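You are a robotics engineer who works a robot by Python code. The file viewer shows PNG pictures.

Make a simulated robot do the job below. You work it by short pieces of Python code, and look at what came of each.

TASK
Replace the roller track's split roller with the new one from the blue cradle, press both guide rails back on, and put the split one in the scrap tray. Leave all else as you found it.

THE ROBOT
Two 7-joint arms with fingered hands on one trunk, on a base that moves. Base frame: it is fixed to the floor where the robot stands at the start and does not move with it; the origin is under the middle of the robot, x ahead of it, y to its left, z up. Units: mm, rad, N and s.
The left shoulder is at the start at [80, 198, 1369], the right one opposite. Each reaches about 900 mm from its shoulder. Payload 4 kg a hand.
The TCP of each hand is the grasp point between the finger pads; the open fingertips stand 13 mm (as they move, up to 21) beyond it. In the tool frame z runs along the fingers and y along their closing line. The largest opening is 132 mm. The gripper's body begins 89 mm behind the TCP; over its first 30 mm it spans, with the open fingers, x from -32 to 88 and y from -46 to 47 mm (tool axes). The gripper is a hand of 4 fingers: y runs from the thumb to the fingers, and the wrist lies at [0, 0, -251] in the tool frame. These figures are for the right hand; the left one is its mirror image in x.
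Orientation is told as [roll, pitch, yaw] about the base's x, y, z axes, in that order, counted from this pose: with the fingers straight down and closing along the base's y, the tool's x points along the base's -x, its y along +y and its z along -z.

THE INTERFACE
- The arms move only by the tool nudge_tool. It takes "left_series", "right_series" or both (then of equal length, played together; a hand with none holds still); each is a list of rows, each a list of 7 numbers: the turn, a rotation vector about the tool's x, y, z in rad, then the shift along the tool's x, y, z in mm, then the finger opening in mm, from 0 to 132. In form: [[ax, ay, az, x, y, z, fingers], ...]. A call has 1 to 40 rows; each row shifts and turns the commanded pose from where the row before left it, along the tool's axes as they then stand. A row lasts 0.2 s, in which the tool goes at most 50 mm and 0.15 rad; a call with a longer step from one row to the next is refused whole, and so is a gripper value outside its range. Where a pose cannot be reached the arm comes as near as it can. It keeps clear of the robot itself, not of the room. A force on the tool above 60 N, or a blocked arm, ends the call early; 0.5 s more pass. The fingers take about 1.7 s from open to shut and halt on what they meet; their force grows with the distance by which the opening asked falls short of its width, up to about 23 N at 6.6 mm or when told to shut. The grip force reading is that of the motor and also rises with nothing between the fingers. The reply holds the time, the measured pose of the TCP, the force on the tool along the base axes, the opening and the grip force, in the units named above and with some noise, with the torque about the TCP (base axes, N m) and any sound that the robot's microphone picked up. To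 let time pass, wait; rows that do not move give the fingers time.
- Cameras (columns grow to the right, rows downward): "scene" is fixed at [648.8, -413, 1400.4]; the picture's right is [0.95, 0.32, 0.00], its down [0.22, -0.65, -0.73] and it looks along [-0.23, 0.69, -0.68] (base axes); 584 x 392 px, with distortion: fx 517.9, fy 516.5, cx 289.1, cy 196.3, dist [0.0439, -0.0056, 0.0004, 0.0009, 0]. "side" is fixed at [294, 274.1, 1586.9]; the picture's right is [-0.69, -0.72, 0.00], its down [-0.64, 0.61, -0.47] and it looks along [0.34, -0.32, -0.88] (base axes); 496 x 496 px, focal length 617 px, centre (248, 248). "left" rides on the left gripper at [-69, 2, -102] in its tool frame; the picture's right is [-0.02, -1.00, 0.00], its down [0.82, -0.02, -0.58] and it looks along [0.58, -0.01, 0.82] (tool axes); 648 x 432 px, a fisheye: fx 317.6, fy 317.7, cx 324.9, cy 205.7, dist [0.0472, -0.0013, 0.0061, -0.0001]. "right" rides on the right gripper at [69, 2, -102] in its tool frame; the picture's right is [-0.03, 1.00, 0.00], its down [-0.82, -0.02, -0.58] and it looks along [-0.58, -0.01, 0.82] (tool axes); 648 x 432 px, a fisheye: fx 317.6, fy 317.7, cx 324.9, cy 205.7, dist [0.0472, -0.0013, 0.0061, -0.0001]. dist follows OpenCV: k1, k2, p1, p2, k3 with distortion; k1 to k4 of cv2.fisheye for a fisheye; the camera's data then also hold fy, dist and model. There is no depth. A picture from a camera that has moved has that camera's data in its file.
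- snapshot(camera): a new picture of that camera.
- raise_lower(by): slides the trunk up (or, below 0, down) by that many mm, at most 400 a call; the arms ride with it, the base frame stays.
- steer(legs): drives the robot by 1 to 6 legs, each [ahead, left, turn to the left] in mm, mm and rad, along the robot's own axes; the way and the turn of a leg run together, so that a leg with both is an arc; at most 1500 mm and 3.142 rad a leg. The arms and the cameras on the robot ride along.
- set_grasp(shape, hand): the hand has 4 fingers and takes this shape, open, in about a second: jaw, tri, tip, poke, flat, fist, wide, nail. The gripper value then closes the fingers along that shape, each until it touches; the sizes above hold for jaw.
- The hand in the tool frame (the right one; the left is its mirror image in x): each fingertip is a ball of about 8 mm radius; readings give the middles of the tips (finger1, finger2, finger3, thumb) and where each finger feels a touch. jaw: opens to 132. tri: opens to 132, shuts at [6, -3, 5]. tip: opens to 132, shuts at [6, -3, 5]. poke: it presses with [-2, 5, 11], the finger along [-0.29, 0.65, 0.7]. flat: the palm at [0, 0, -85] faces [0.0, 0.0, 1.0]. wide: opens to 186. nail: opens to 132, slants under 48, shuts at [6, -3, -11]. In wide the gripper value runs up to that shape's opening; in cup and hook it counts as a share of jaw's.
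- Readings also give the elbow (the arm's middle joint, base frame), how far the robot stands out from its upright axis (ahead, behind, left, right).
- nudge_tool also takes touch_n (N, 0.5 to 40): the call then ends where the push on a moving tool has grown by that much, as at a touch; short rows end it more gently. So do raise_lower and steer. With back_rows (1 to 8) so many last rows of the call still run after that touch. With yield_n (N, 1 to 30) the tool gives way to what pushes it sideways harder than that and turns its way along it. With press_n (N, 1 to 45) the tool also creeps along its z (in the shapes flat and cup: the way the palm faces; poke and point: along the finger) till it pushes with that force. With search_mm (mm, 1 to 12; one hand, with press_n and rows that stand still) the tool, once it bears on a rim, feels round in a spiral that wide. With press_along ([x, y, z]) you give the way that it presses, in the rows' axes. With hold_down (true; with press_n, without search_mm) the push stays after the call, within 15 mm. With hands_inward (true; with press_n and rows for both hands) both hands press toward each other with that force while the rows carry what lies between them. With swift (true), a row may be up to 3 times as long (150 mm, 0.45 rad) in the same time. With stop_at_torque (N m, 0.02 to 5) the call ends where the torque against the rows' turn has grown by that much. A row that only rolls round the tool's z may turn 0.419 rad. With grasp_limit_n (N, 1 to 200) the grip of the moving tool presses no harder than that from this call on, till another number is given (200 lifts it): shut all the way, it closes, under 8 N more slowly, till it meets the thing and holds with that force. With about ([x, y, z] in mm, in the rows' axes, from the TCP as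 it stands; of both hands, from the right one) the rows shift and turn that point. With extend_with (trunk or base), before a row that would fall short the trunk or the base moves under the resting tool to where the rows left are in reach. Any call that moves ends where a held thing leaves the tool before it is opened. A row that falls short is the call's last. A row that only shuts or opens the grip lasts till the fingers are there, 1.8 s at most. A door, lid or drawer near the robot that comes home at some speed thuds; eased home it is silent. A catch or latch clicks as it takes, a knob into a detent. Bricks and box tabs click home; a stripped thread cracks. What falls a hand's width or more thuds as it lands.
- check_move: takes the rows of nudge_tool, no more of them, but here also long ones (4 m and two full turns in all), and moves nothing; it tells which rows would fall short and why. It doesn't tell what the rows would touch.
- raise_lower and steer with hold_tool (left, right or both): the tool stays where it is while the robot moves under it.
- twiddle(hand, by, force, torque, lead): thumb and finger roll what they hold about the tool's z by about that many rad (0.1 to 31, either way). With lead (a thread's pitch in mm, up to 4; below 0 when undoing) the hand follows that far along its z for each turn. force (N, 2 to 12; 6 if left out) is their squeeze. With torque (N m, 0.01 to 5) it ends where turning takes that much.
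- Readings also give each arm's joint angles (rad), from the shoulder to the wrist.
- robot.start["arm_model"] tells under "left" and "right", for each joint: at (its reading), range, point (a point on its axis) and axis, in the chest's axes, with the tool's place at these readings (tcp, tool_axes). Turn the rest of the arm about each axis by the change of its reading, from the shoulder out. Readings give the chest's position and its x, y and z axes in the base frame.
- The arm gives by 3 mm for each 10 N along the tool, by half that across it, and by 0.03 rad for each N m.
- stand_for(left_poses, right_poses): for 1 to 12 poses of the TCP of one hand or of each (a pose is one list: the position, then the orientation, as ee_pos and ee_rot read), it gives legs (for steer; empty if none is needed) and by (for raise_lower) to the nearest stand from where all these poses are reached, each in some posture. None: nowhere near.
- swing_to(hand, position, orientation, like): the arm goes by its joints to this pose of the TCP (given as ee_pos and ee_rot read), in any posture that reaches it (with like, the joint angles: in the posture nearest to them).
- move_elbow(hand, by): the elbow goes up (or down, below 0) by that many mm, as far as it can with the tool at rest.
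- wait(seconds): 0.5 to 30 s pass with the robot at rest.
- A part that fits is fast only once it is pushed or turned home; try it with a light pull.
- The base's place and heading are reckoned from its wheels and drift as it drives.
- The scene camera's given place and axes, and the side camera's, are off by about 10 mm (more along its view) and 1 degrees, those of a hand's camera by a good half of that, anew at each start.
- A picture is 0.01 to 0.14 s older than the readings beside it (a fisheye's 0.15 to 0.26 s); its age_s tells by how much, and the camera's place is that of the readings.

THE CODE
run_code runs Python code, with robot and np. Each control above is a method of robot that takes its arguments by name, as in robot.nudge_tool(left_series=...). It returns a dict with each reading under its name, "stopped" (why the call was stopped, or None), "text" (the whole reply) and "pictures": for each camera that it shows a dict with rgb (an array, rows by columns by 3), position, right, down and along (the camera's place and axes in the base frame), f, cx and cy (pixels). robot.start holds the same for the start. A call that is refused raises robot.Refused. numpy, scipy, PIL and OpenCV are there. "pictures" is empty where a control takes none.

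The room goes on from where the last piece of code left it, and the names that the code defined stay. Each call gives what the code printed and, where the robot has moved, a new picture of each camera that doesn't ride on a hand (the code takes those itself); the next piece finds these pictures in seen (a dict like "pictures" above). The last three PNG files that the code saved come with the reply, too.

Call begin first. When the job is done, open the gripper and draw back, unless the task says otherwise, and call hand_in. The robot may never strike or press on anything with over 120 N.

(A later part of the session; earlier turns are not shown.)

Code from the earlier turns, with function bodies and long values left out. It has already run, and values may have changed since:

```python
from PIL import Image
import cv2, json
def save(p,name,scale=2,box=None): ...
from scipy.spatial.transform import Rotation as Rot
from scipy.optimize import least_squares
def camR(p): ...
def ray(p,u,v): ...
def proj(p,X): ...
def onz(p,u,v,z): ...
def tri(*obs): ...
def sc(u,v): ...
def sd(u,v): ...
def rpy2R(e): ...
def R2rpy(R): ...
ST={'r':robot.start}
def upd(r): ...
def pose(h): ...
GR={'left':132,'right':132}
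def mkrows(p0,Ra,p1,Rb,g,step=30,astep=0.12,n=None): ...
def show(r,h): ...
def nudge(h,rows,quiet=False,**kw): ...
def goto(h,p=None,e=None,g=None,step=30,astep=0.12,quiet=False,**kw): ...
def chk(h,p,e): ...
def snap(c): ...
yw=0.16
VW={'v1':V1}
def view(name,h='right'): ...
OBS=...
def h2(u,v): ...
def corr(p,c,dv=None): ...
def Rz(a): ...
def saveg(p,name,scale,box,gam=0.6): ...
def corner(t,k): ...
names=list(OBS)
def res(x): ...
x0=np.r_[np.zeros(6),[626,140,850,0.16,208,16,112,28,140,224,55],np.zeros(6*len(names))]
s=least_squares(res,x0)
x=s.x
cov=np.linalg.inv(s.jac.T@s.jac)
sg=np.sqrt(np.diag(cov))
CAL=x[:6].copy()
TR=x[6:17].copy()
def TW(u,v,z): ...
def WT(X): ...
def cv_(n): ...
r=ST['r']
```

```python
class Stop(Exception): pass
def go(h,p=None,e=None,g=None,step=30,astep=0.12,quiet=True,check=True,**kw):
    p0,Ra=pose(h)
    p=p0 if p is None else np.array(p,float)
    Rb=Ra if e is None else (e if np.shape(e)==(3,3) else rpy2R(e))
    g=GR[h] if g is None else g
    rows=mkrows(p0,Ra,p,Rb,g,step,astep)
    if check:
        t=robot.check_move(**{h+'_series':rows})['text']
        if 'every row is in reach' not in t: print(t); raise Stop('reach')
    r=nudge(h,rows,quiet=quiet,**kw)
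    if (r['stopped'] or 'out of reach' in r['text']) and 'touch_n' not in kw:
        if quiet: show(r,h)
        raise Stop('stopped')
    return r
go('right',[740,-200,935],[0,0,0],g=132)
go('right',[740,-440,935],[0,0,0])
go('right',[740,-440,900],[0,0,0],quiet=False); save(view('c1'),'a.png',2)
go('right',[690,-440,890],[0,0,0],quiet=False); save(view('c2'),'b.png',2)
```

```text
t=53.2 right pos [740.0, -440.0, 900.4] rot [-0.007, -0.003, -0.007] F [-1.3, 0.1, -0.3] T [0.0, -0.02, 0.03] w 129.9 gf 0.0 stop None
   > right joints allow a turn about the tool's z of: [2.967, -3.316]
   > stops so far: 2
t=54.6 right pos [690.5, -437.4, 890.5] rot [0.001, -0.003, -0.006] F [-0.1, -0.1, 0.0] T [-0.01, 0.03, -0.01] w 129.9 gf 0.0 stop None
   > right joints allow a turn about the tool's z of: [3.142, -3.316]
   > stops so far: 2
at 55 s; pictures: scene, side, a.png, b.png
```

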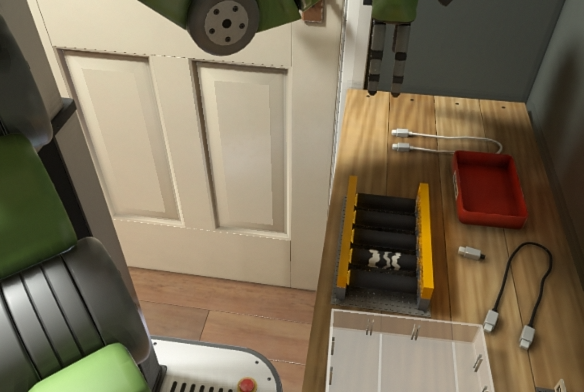

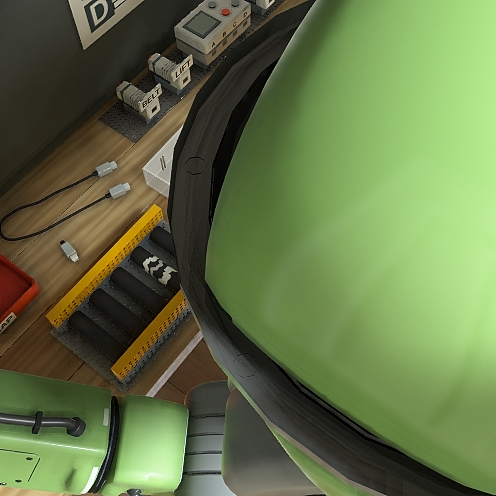

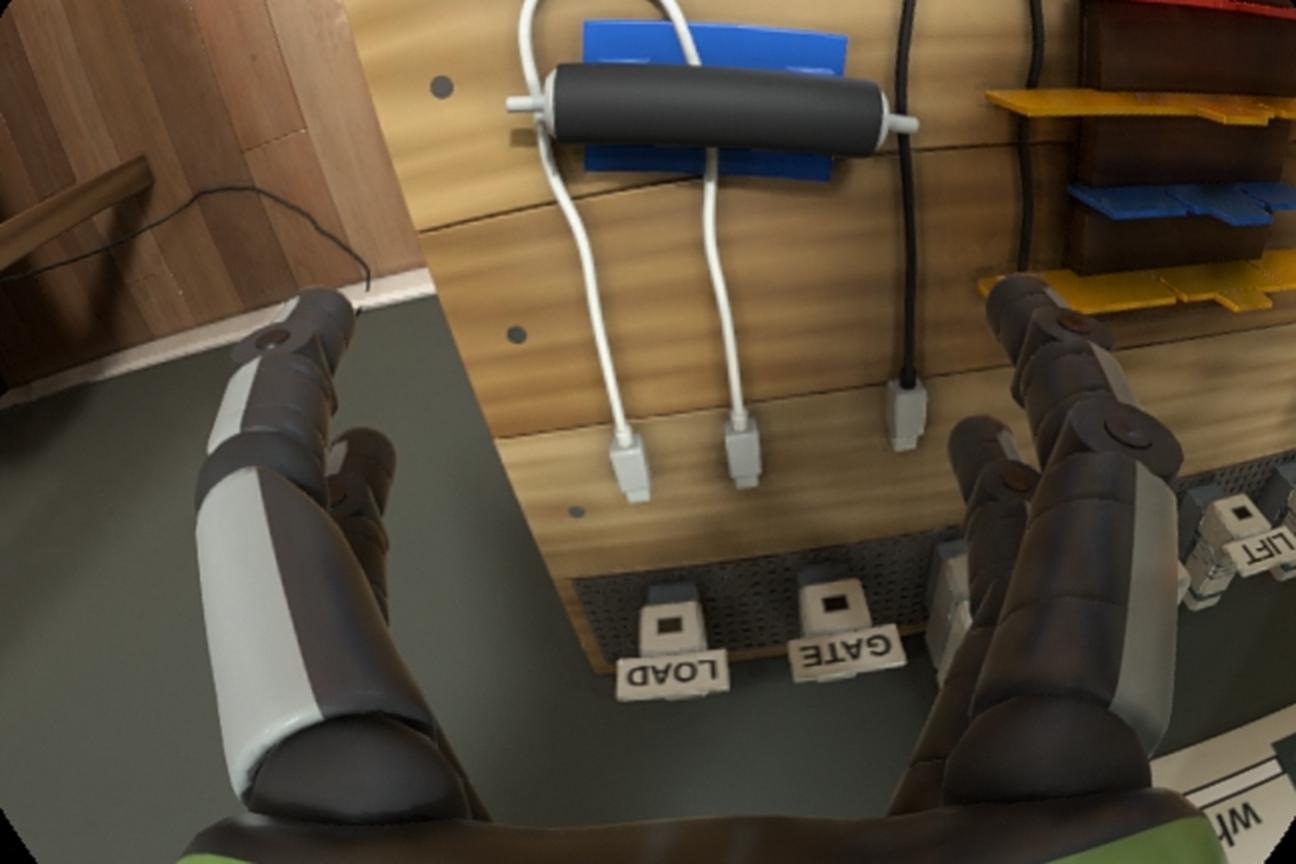

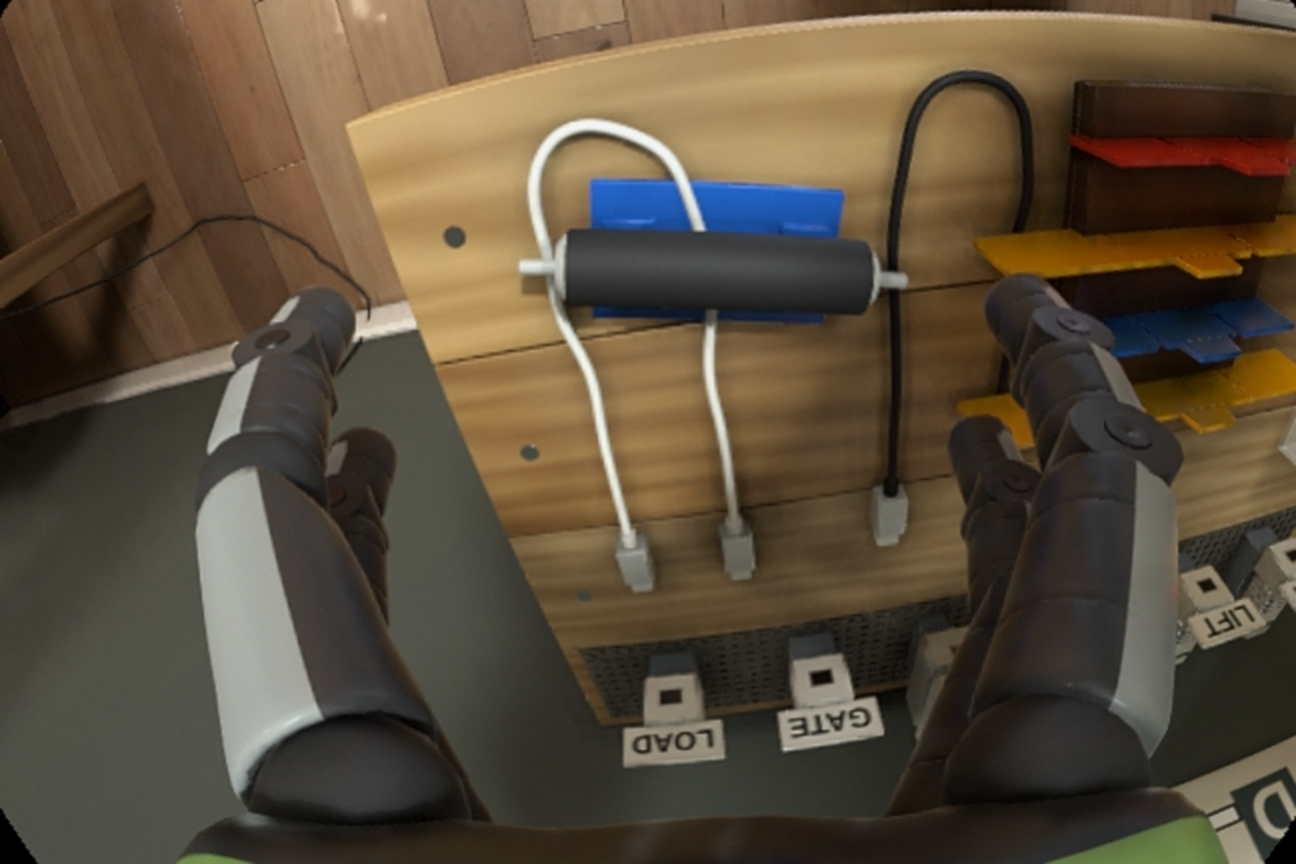

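```python
def T2(*o): return tri(*[(cv_(n),*h2(u,v)) for n,u,v in o])
A=T2(('c1',507,104),('c2',520,267)); B=T2(('c1',918,125),('c2',907,281)); print(A,B,np.linalg.norm(A[0]-B[0]))
print('body',T2(('c1',553,103),('c2',565,267)),T2(('c1',886,120),('c2',875,278)))
print('cradle',T2(('c1',584,20),('c2',591,180)),T2(('c1',847,36),('c2',843,190)))
print('screw',T2(('c1',441,87),('c2',454,237)),T2(('c1',516,335),('c2',529,453)))
def diam(n,a,b,X):
    q=cv_(n);o,d1=ray(q,*h2(*a));o,d2=ray(q,*h2(*b));return 2*np.linalg.norm(X-o)*np.sin(np.arccos(d1@d2)/2)
M=(A[0]+B[0])/2
print(diam('c1',(730,67),(728,149),M),diam('c2',(730,233),(728,310),M))
ims=[]
go('right',[720,-440,925],[0,0,0])
for sh in ('jaw','tip','tri','nail'):
    r=upd(robot.set_grasp(shape=sh,hand='right'))
    r=nudge('right',[[0,0,0,0,0,0,26]]*3,quiet=True); print(sh,r['right_grip_width'],r['right_fingertips'])
    ims.append(view('s'+sh)['rgb'])
save({'rgb':np.vstack([np.hstack(ims[:2]),np.hstack(ims[2:])])},'a.png',1.2)
```

```text
(array([ 692.8, -484.8,  812.1]), [0.7, 0.7]) (array([ 699. , -360.1,  814.2]), [0.5, 0.5]) 124.87169415043586
body (array([ 693.5, -470.7,  812.3]), [0.9, 0.9]) (array([ 698.2, -371. ,  813.9]), [0.3, 0.3])
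cradle (array([ 669.7, -461.7,  798.1]), [0.7, 0.7]) (array([ 674.1, -379.9,  796.6]), [0.5, 0.5])
screw (array([ 687.1, -510.2,  794.8]), [0.6, 0.6]) (array([ 780.9, -496. ,  795.6]), [0.5, 0.5])
24.513308361261725 24.06515197147113
jaw 25.0 [[17.7, 20.8, 4.9], [-17.7, 21.1, 4.6], [-17.7, -21.8, 5.3], [17.7, -20.6, 5.5]]
tip 26.6 [[17.8, 19.9, 5.0], [-16.9, 21.1, 4.4], [-17.8, -21.1, 5.2], [18.5, -20.6, 5.1]]
tri 26.8 [[17.2, 20.1, 6.0], [-18.1, 19.7, 4.6], [-18.2, -19.5, 4.6], [18.4, -21.1, 5.1]]
nail 24.8 [[17.6, 19.9, -10.7], [-18.2, 19.5, -10.4], [-17.9, -20.2, -11.1], [18.2, -21.2, -11.5]]
at 72 s; pictures: scene, side, a.png
```

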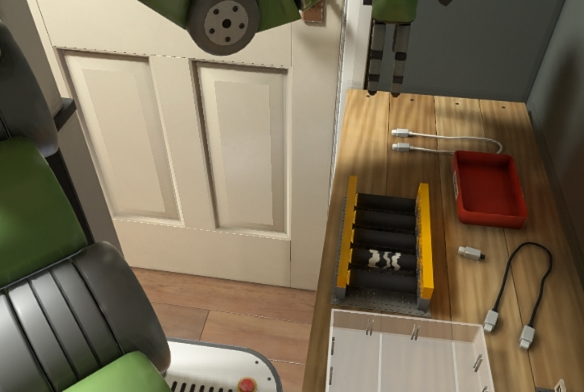

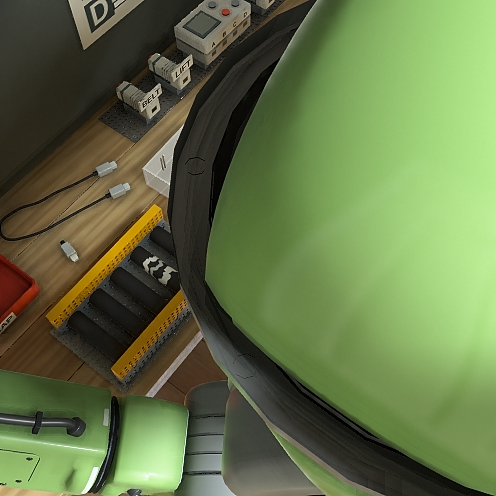

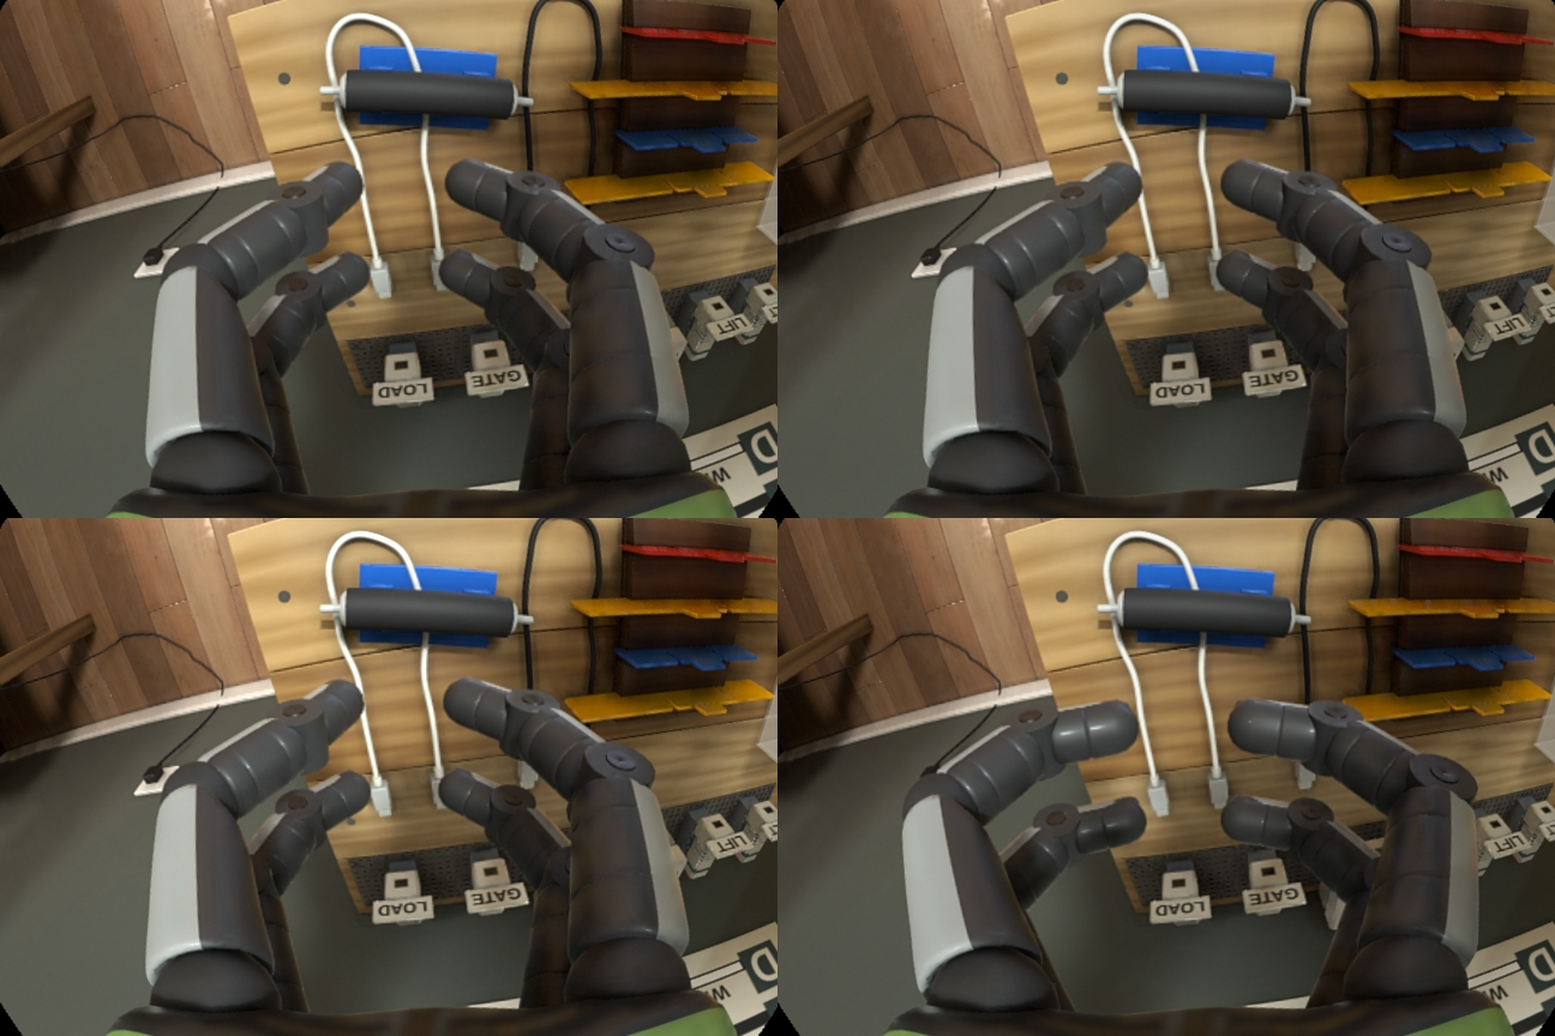

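```python
r=upd(robot.set_grasp(shape='jaw',hand='right')); GR['right']=132
def toolray(n,u,v):
    p=VW[n];o,d=ray(cv_(n),u,v);return p['R'].T@(o-p['tcp']),p['R'].T@d
def onx(n,u,v,x):
    o,d=toolray(n,u,v);return o+d*(x-o[0])/d[0]
for nm,uv,x_ in [('tipR',(467,183),18),('dipR',(535,183),27),('pipR',(618,243),28.5),('tipL',(340,183),18),('dipL',(294,193),27),('tipR2',(459,270),-18),('dipR2',(511,282),-9),('tipL2',(349,270),-18),('dipL2',(298,285),-9)]:
    print(nm,onx('sjaw',uv[0]/1.2,uv[1]/1.2,x_))
def tw(n,u,v,z): return WT(onz(cv_(n),*h2(u,v),z)).round(1)
print('white plugs',tw('v5',636,630,805),tw('v5',640,672,805),tw('v5',440,626,802))
print('edge',tw('v5',835,505,800),tw('v5',765,760,800),tw('v3',1200,260,800),tw('v2',640,192,800))
print('tray',tw('v5',440,600,830),tw('v5',365,360,830),tw('v6',1035,255,830),tw('v6',1215,265,830),tw('v6',997,215,800))
print('small plug',tw('v5',345,210,805),tw('v5',250,203,805))
print('cable plugs',tw('v4',262,157,805),tw('v4',162,130,805),tw('v4',257,330,802))
print('box',tw('v4',232,121,845),tw('v4',897,57,845))
for n,u,v in [('v3',581,180),('v3',718,180)]: print('roller',tw(n,u,v,825))
print('tray tri',T2(('v5',165,397),('v6',1212,264),('v7',1280,22)))
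```

```text
tipR [18.    20.261  5.222]
dipR [ 27.     35.941 -13.061]
pipR [ 28.5    44.929 -45.   ]
tipL [ 18.    -21.349   7.193]
dipL [ 27.    -30.503 -16.532]
tipR2 [-18.     20.345   4.769]
dipR2 [ -9.     34.456 -13.437]
tipL2 [-18.    -21.293   6.345]
dipL2 [ -9.    -36.126 -12.34 ]
white plugs [ 10.  259.9 805. ] [  8.8 306.3 805. ] [128.6 264.4 802. ]
edge [-90.5 167.8 800. ] [-91.  463.3 800. ] [ 23.4 219.1 800. ] [-87.6 -16.2 800. ]
tray [106.6 202.3 830. ] [105.2  63.9 830. ] [124.4  74.  830. ] [218.   78.1 830. ] [123.3  78.6 800. ]
small plug [111.8  13.8 805. ] [152.4   6.4 805. ]
cable plugs [ 138.1 -122.5  805. ] [ 180.7 -140.   805. ] [165.5 -51.  802. ]
box [ 119.2 -141.5  845. ] [ -65.  -149.4  845. ]
roller [  0.6 -38.4 825. ]
roller [  1.    1.2 825. ]
tray tri (array([830.6, 255.1, 830.8]), [2.7, 1.2, 1.6])
at 73 s; pictures: scene, side
```

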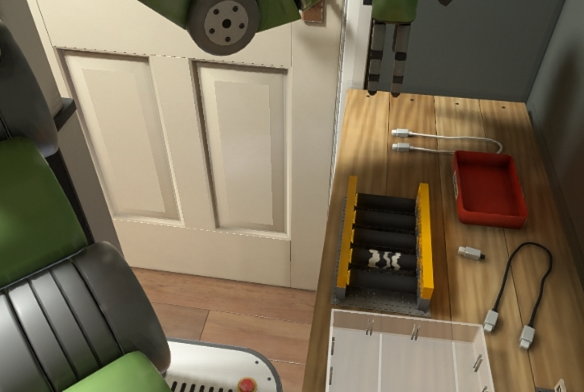

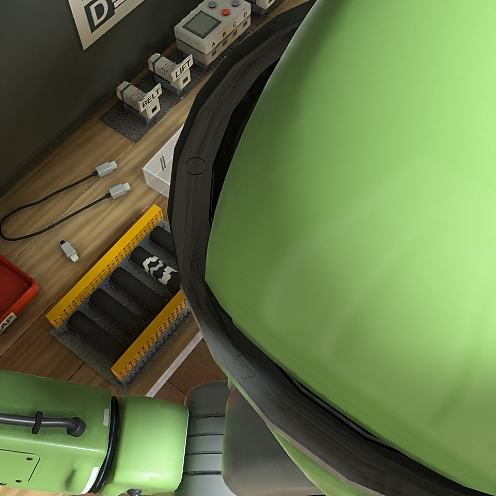

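```python
a=TR[3]
def PP(u,v,z,yaw): return [*map(float,TW(u,v,z)),0,0,float(yaw)]
for yy in (a+np.pi/2,a-np.pi/2):
    rp=[PP(-56,0,848,yy),PP(56,0,848,yy),PP(56,0,910,yy),PP(-66,232,815,yy),PP(-18,232,815,yy),PP(-18,232,900,yy),[696,-422,815,0,0,1.52],[696,-422,900,0,0,1.52],PP(0,-40,830,a)]
    lp=[PP(0,-40,830,a-np.pi),PP(165,140,830,a-np.pi/2)]
    print(robot.stand_for(right_poses=rp,left_poses=lp)['text'])
chk('right',TW(-18,232,900),[0,0,a+np.pi/2])
```

```text
legs: [[75.0, 150.0, 0.0]]
by: -100.0
legs: [[75.0, 150.0, 0.0]]
by: -100.0
right hand would fall short: row 20, 21 (row 20: the arm would meet the other arm; short by 13.0 mm and 0.017 rad; the last pose is in reach with the trunk moved by -350.0 mm; with extend_with the robot looks for a place from which the rows are in reach)
right fingertips at the last pose, as now bent (base frame): [[509.0, 342.0, 895.0], [503.0, 378.0, 895.0], [649.0, 400.0, 895.0], [653.0, 364.0, 894.0]]
at 73 s; pictures: scene, side
```

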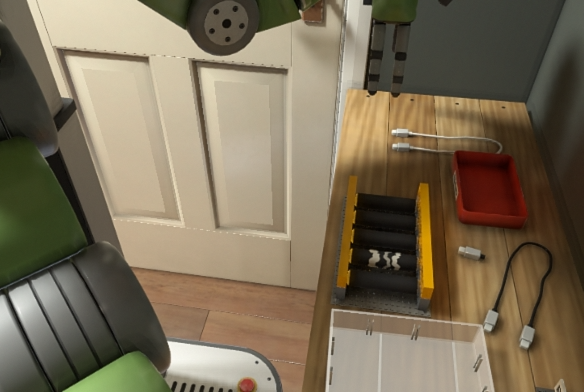

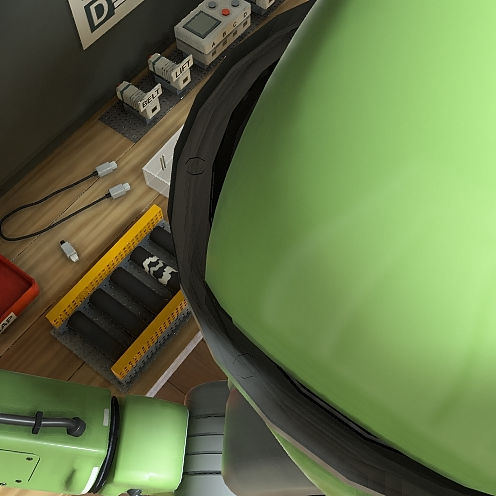

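```python
r=upd(robot.steer(legs=[[-70,0,0]])); print(r['robot x, y, heading'],r['left_ee_pos'],r['right_ee_pos'],r['stopped'])
go('left',TW(0,200,950),[0,0,a-0.8])
go('left',TW(0,-75,915),[0,0,a-np.pi/2],quiet=False); save(view('l1','left'),'a.png',2)
go('left',TW(0,-10,915),[0,0,a-np.pi]) 
go('left',TW(-40,-10,925),[0,0,a-np.pi],quiet=False); save(view('l2','left'),'b.png',2)
go('left',TW(0,75,915),[0,0,a-1.5*np.pi],quiet=False); save(view('l3','left'),'c.png',2)
```

```text
[194.8, -32.6, 0.165] [492.4, 406.2, 962.6] [648.1, -452.1, 925.8] None
t=79.7 left pos [645.0, 67.8, 913.7] rot [-0.002, 0.002, -1.419] F [0.4, 0.6, -0.4] T [-0.03, -0.01, 0.0] w 131.8 gf 0.1 stop None
   > left joints allow a turn about the tool's z of: [4.538, -1.745]
   > stops so far: 2
t=84.6 left pos [595.2, 130.5, 925.9] rot [0.002, -0.002, -2.992] F [-0.7, -0.3, 0.1] T [-0.03, 0.03, 0.0] w 131.8 gf 0.1 stop None
   > left joints allow a turn about the tool's z of: [2.967, -3.491]
   > stops so far: 2
t=88.5 left pos [619.5, 219.1, 914.7] rot [-0.001, -0.003, 1.722] F [0.8, -0.2, -0.1] T [0.0, 0.01, -0.02] w 131.8 gf 0.0 stop None
   > left joints allow a turn about the tool's z of: [1.047, -5.411]
   > stops so far: 2
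at 89 s; pictures: scene, side, a.png, b.png, c.png
```

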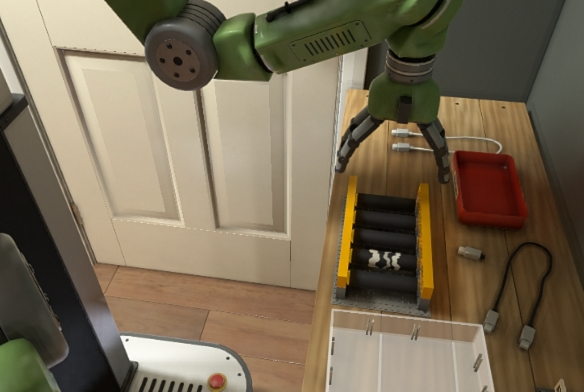

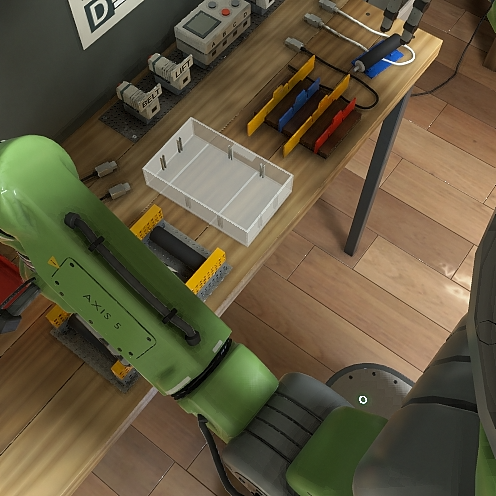

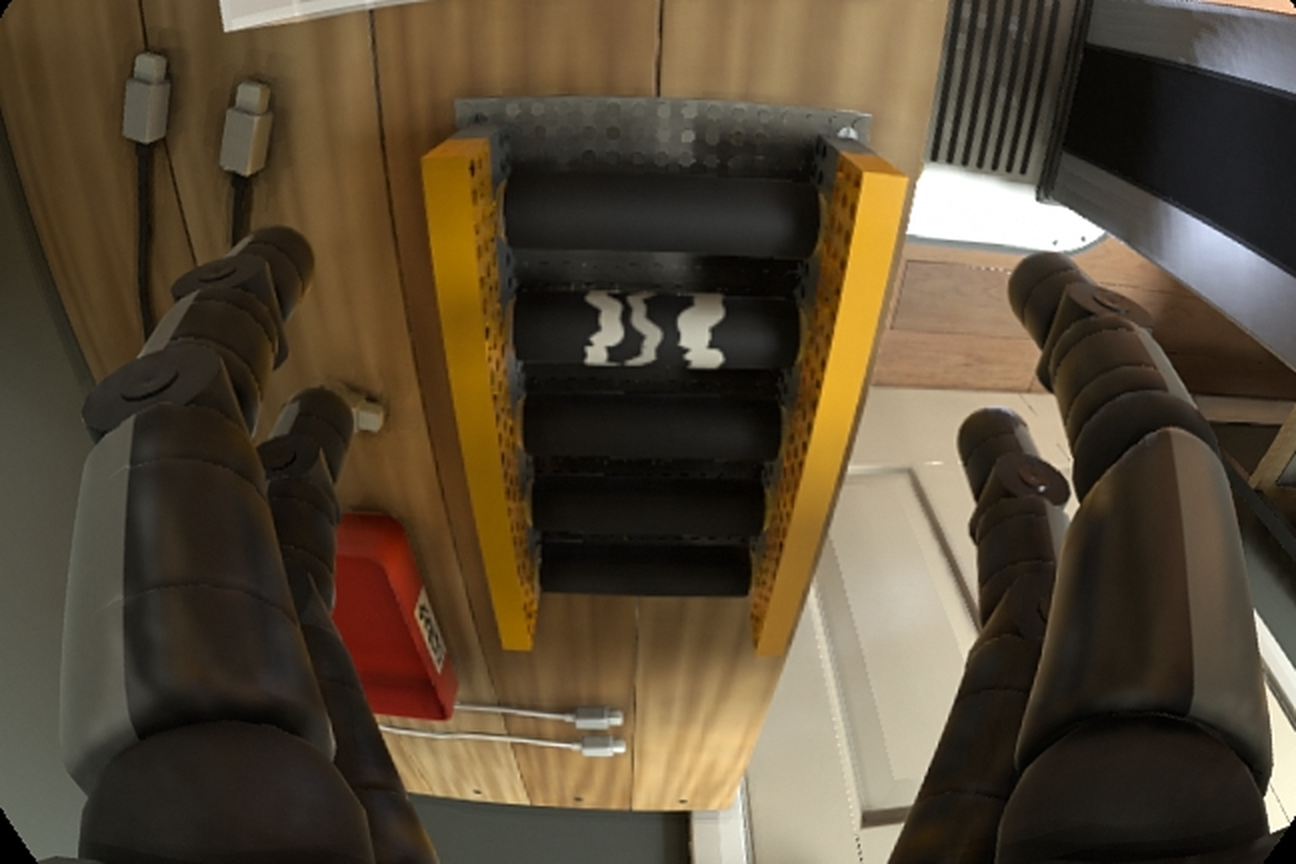

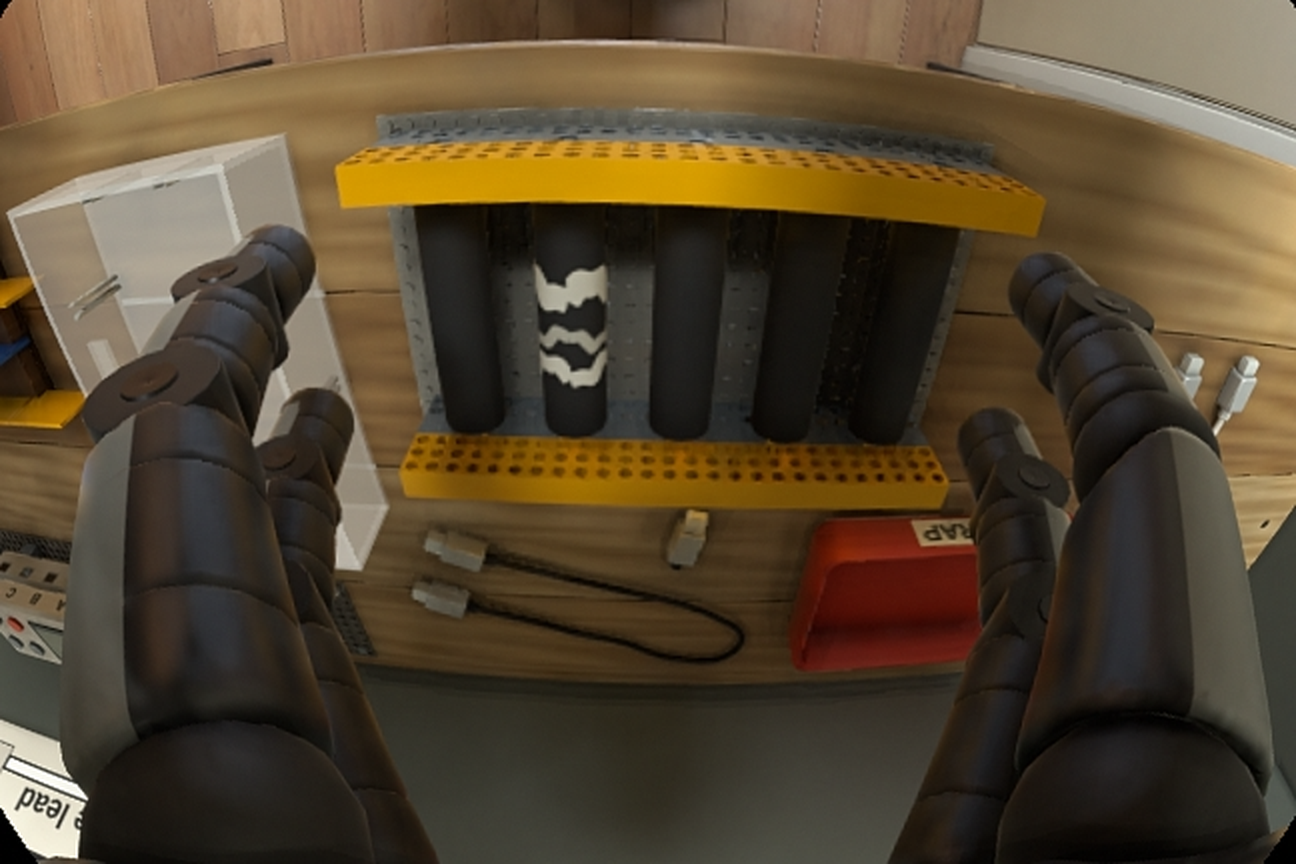

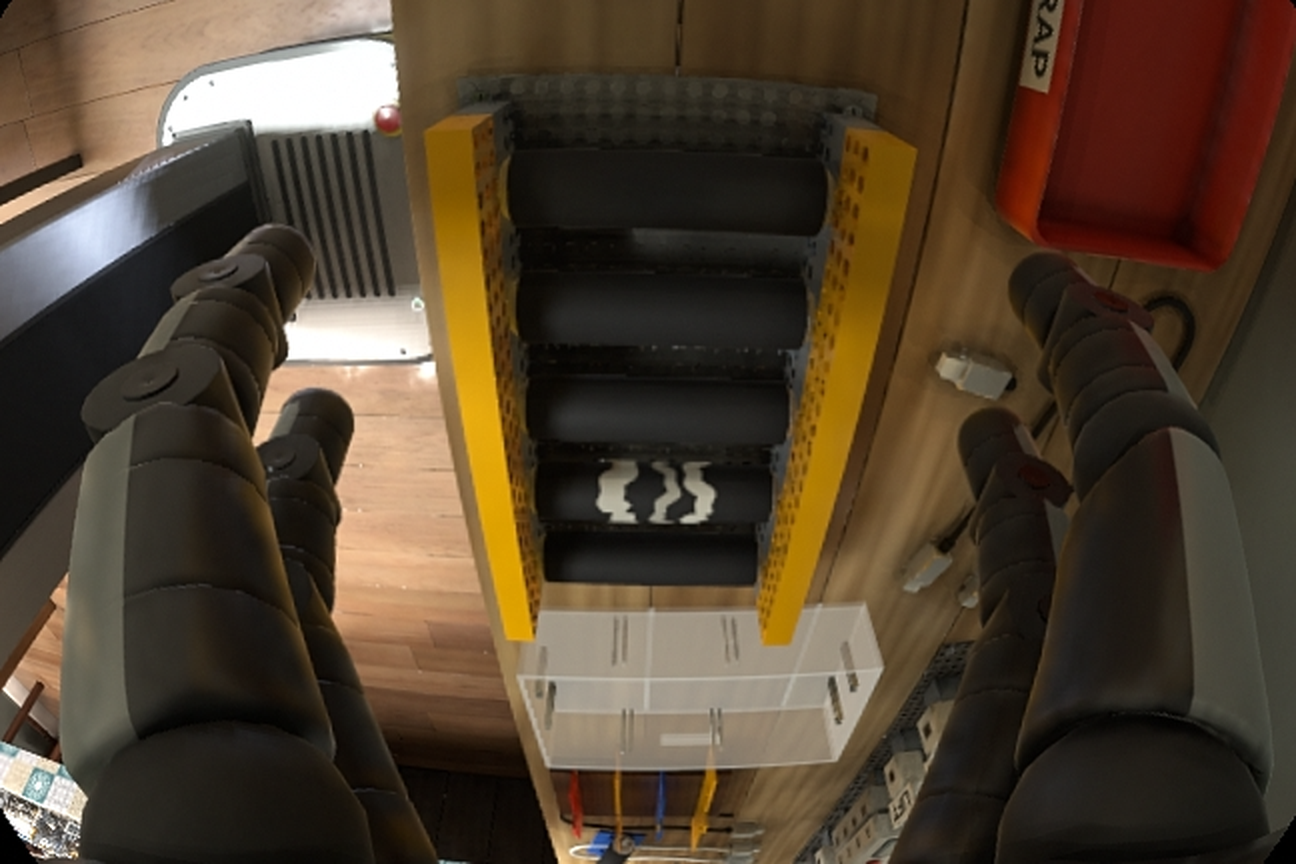

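```python
OL={
'l1':{'Fmo':(421,158),'Fmi':(468,158),'Nmi':(863,173),'Nmo':(908,177),'Fpo':(503,650),'Fpi':(530,650),'Npi':(757,655),'Npo':(783,655),'PFm':(454,99),'PNm':(872,113),'Fmob':(446,139),'Fmib':(488,138),'Nmib':(838,151),'Nmob':(878,155)},
'l2':{'Nmo':(336,166),'Nmi':(341,208),'Npo':(1046,198),'Npi':(1036,237),'Fmi':(401,469),'Fmo':(407,498),'Fpi':(949,483),'Fpo':(941,508),'PNm':(377,115),'PNp':(994,144),'Fmib':(416,434),'Fpib':(929,447)},
'l3':{'Npo':(425,130),'Npi':(472,128),'Fpi':(871,145),'Fpo':(917,150),'Nmo':(507,640),'Nmi':(534,641),'Fmi':(764,645),'Fmo':(791,645),'PNp':(457,78),'PFp':(877,94),'Npob':(450,116),'Npib':(493,114),'Fpib':(846,128),'Fpob':(886,131)}}
def fitL(O,z_sig=1.4):
    names=list(O)
    def res(x):
        c=x[:6];t=x[6:17];out=[]
        for i,n in enumerate(names):
            dv=x[17+6*i:23+6*i]; q=corr(VW[n],c,dv)
            for k,uv in O[n].items(): out+=list((proj(q,corner(t,k))[0]-h2(*uv))/0.6)
            out+=list(dv[:3]/0.5)+list(dv[3:]/0.002)
        out+=list(c[:3]/5)+list(c[3:]/0.01)+[(t[2]-TR[2])/z_sig]+list((t[4:]-TR[4:])/0.7)
        return np.array(out)
    s=least_squares(res,np.r_[np.zeros(6),TR,np.zeros(6*len(names))]); x=s.x
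    sg=np.sqrt(np.diag(np.linalg.inv(s.jac.T@s.jac)))
    print(x[:6],sg[:6]);print(x[6:17],sg[6:17]);print(np.sqrt(np.mean(s.fun**2)));print(x[17:].reshape(-1,6))
    return x
xl=fitL(OL)
```

```text
[-2.042  6.142  9.952  0.002  0.    -0.001] [1.257 0.902 1.213 0.002 0.006 0.008]
[632.808 147.195 855.72    0.143 205.804  12.36  111.243  23.408 135.017 221.995  52.386] [0.38  0.363 1.349 0.009 0.454 0.137 0.284 0.315 0.408 0.49  0.42 ]
0.6352610652908477
[[ 0.056  0.232 -0.025  0.001 -0.    -0.   ]
 [-0.233 -0.121  0.077 -0.     0.     0.   ]
 [ 0.177 -0.111 -0.098  0.001 -0.001  0.   ]]
at 89 s; pictures: none, as the robot has not moved
```

```python
CALS={'right':CAL,'left':xl[:6].copy()}
TR0=TR.copy(); TR=xl[6:17].copy()
def cv_(n): return corr(VW[n],CALS['left' if n[0]=='l' else 'right'])
def overlay(n,lines,name,scale=3,box=None,gam=0.7,pts=()):
    q=cv_(n); a_=((np.asarray(q['rgb'])/255.)**gam*255).astype(np.uint8)
    im=cv2.resize(a_,None,fx=scale,fy=scale,interpolation=cv2.INTER_CUBIC)
    for L in lines:
        uv=(proj(q,L)+.5)*scale-.5
        cv2.polylines(im,[np.round(uv*16).astype(np.int32)],False,(0,255,255),1,cv2.LINE_AA,4)
    for X in pts:
        uv=(proj(q,X)[0]+.5)*scale-.5; cv2.circle(im,tuple(int(round(t)) for t in uv),2,(255,0,255),-1)
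    if box: im=im[int(box[1]*scale):int(box[3]*scale),int(box[0]*scale):int(box[2]*scale)]
    Image.fromarray(im).save(name)
def ball(n,X,r=8):
    o=cv_(n)['position'];d=X-o;d/=np.linalg.norm(d);e1=np.cross(d,[0.3,0.2,1]);e1/=np.linalg.norm(e1);e2=np.cross(d,e1)
    t=np.linspace(0,2*np.pi,40)[:,None];return X+r*(np.cos(t)*e1+np.sin(t)*e2)
def tipballs(n,tips): return [ball(n,VW[n]['tcp']+VW[n]['R']@np.array(t)) for t in tips]
tp=[[18,74,5],[-18,74,5],[18,-74,5],[-18,-74,5]]
overlay('l1',tipballs('l1',tp),'a.png',3,(90,90,580,260),0.5)
overlay('v4',tipballs('v4',tp),'b.png',3,(90,110,580,280),0.5)
```

```text
at 89 s; pictures: a.png, b.png
```

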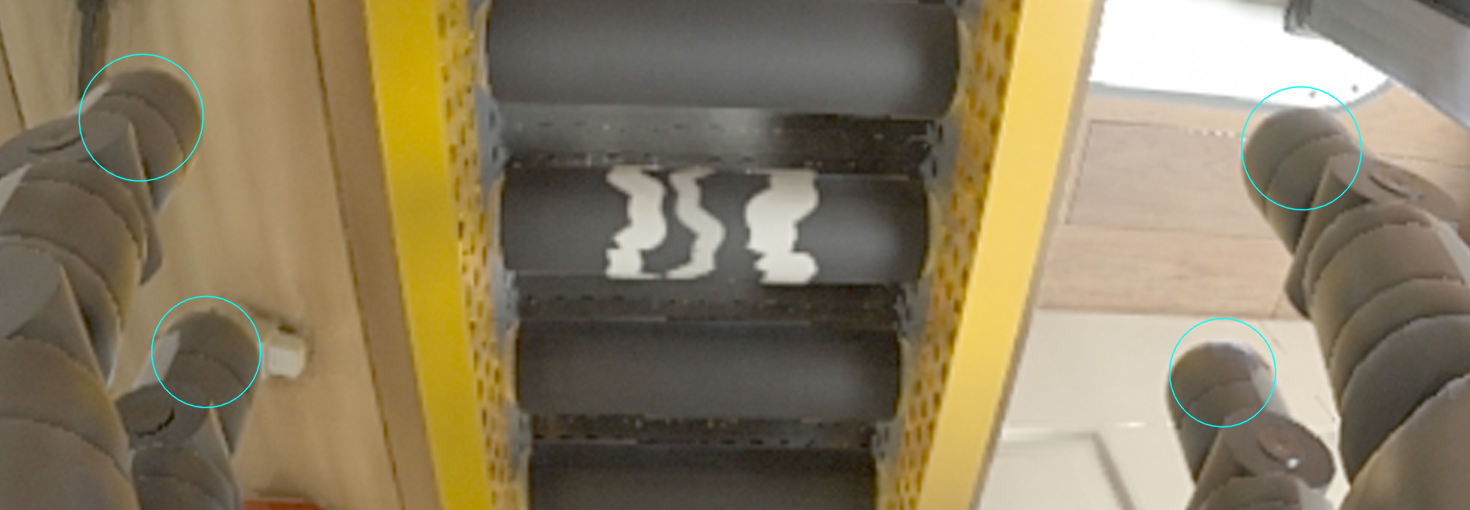

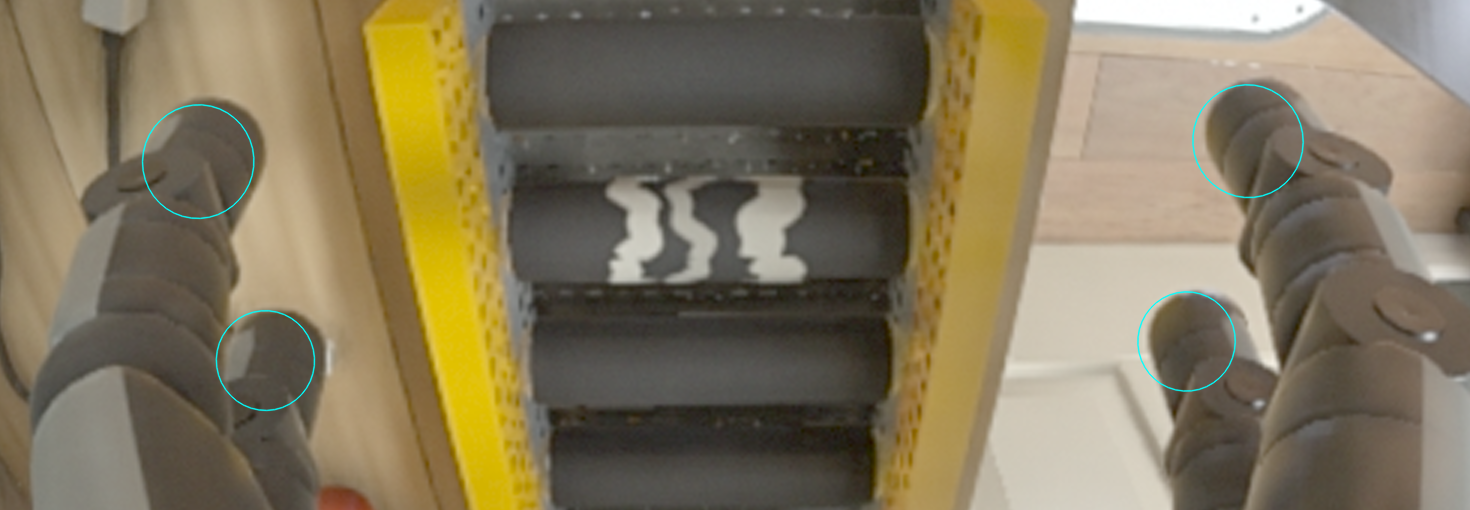

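```python
TIPOBS={'left':('l1',[((142,118),(0,16)),((206,351),(0,14)),((1302,148),(0,22)),((1222,372),(-2,23))]),
        'right':('v4',[((198,161),(10,-5)),((265,360),(11,0)),((1248,141),(13,-5)),((1186,341),(12,0))])}
TO={}
for h,(n,L) in TIPOBS.items():
    oy=90 if h=='left' else 110
    W=[VW[n]['tcp']+VW[n]['R']@np.array(t) for t in tp]; uv=proj(cv_(n),W); TO[h]=[]
    for (c_,d_) in L:
        pc=np.array([90+(c_[0]+.5)/3-.5,oy+(c_[1]+.5)/3-.5]); i=np.argmin(np.linalg.norm(uv-pc,axis=1))
        TO[h].append((n,W[i],uv[i]+np.array(d_)/3))
OALL={**OBS,**OL}
def fitall(O,after,verbose=True):
    names=list(O)
    def res(x):
        cs={'right':x[:6],'left':x[6:12]};t0=x[12:23];t1=t0.copy();t1[[0,1,3]]=x[23:26];out=[]
        for i,n in enumerate(names):
            dv=x[26+6*i:32+6*i]; q=corr(VW[n],cs['left' if n[0]=='l' else 'right'],dv)
            for k,uv in O[n].items(): out+=list((proj(q,corner(t1 if n in after else t0,k))[0]-h2(*uv))/0.6)
            out+=list(dv[:3]/0.7)+list(dv[3:]/0.003)
        for h in cs:
            out+=list(cs[h][:3]/6)+list(cs[h][3:]/0.01)
            for n,W,uv in TO[h]: out+=list((proj(corr(VW[n],cs[h]),W)[0]-uv)/1.0)
        return np.array(out)
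    s=least_squares(res,np.r_[CALS['right'],CALS['left'],TR0,TR[[0,1,3]],np.zeros(6*len(names))]); x=s.x
    sg=np.sqrt(np.diag(np.linalg.inv(s.jac.T@s.jac)))
    for sl in (slice(0,6),slice(6,12),slice(12,23),slice(23,26)): print(x[sl],sg[sl])
    print(np.sqrt(np.mean(s.fun**2)));print(x[26:].reshape(-1,6)); print(s.fun[-28:])
    return x
xa=fitall(OALL,list(OL))
```

```text
[-7.344  0.433 -4.612 -0.     0.008  0.   ] [0.577 0.335 0.371 0.002 0.003 0.002]
[-2.509  3.846  9.855  0.002  0.004 -0.006] [0.592 0.318 0.332 0.002 0.003 0.002]
[632.027 144.772 854.326   0.15  206.981  12.511 111.662  23.564 135.293 222.93   52.469] [0.369 0.35  0.517 0.003 0.531 0.102 0.327 0.25  0.44  0.628 0.308]
[632.288 147.227   0.149] [0.499 0.47  0.003]
0.7703360506097581
[[ 0.115  0.424 -0.051  0.001  0.001 -0.   ]
 [-0.385  0.924  0.005  0.003  0.003  0.005]
 [-0.339  0.214 -0.426 -0.     0.    -0.   ]
 [ 0.127 -1.342  0.505  0.001  0.     0.001]
 [-0.475 -0.51  -0.443 -0.003  0.001  0.002]
 [ 0.953  0.189  0.441  0.    -0.002  0.   ]
 [ 0.773 -0.342 -0.641  0.001 -0.003  0.001]
 [-0.77   0.442 -0.41   0.001 -0.     0.002]
 [-0.274  1.166  0.194  0.003  0.    -0.001]
 [ 0.491 -0.112  0.626  0.001 -0.001  0.   ]
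 [-0.216 -1.054  0.2   -0.001  0.    -0.001]]
[-1.224  0.072 -0.769 -0.026  0.801  0.004 -0.784  1.134 -1.363 -0.176 -1.46   1.447 -1.357 -0.249 -0.418  0.641  1.642  0.18   0.388 -0.599 -0.02  -0.463
 -0.109 -0.178  0.405 -0.225  0.2   -1.511]
at 89 s; pictures: none, as the robot has not moved
```

```python
CALS={'right':xa[:6].copy(),'left':xa[6:12].copy()}
TR0=xa[12:23].copy(); TR=TR0.copy(); TR[[0,1,3]]=xa[23:26]; a=TR[3]
def meas(h,n=3):
    ps=[];es=[]
    for i in range(n):
        r=upd(robot.wait(seconds=0.5)); ps.append(r[h+'_ee_pos']); es.append(rpy2R(r[h+'_ee_rot']))
    return np.mean(ps,0),Rot.from_matrix(np.array(es)).mean().as_matrix()
def settle(h,p,e,it=3,tol=0.5,atol=0.003):
    Rb=e if np.shape(e)==(3,3) else rpy2R(e)
    for i in range(it+1):
        p0,Ra=meas(h); d=np.array(p)-p0; rv=Rot.from_matrix(Rb@Ra.T).as_rotvec()
        if (np.abs(d).max()<tol and np.abs(rv).max()<atol) or i==it: break
        r=nudge(h,mkrows(p0,Ra,p,Rb,GR[h],10,0.05),quiet=True)
        if r['stopped']: show(r,h); raise Stop('settle')
    print('settled',h,i,'track coords',WT(p0).round(2),'err',d.round(2),rv.round(4))
def view(name,h=None):
    h=h or ('left' if name[0]=='l' else 'right')
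    tcp,R=meas(h,2)
    p=snap(h); p['tcp']=tcp; p['R']=R
    # camera pose from the averaged tool pose
    p['position']=tcp+R@CT[h][0]; p['right'],p['down'],p['along']=(R@CT[h][1]).T
    VW[name]=p; return p
CT={}
for h in ('left','right'):
    ns=[n for n in VW if 'tcp' in VW[n] and (n[0]=='l')==(h=='left')]
    ps=np.array([VW[n]['R'].T@(VW[n]['position']-VW[n]['tcp']) for n in ns]); Rs=Rot.from_matrix(np.array([VW[n]['R'].T@camR(VW[n]) for n in ns]))
    print(h,ps.mean(0),ps.std(0),(Rs.mean().inv()*Rs).as_rotvec().std(0)); CT[h]=(ps.mean(0),Rs.mean().as_matrix())
YL=a-np.pi/2
go('left',TW(20,30,915),[0,0,a-np.pi])
go('left',TW(56,0,900),[0,0,YL],g=36)
go('left',TW(56,0,878),[0,0,YL])
settle('left',TW(56,0,878),[0,0,YL])
def railbox(u,v=0,z=None,L=207,w=12.5,H=23.6):
    z=TR[2] if z is None else z
    def seg(A,B): return np.linspace(A,B,20)
    c=[TW(u+su*w/2,v+sv*L/2,z) for su,sv in [(-1,-1),(1,-1),(1,1),(-1,1),(-1,-1)]]
    return [seg(c[i],c[i+1]) for i in range(4)]
view('l4'); overlay('l4',railbox(56)+railbox(-56),'a.png',2)
print(ST['r']['left_fingertips'])
```

```text
left [ -68.427    2.157 -102.41 ] [0.735 0.293 0.163] [0.002 0.001 0.   ]
right [  69.56     0.92  -102.317] [0.658 1.496 0.665] [0.001 0.001 0.001]
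settled left 3 track coords [ 57.45  -0.49 879.1 ] err [-1.5   0.27 -1.1 ] [-0.002  0.004 -0.002]
[[-17.8, 26.0, 5.2], [17.7, 26.7, 5.3], [17.5, -26.1, 4.8], [-17.8, -26.0, 5.0]]
at 105 s; pictures: scene, side, a.png
```

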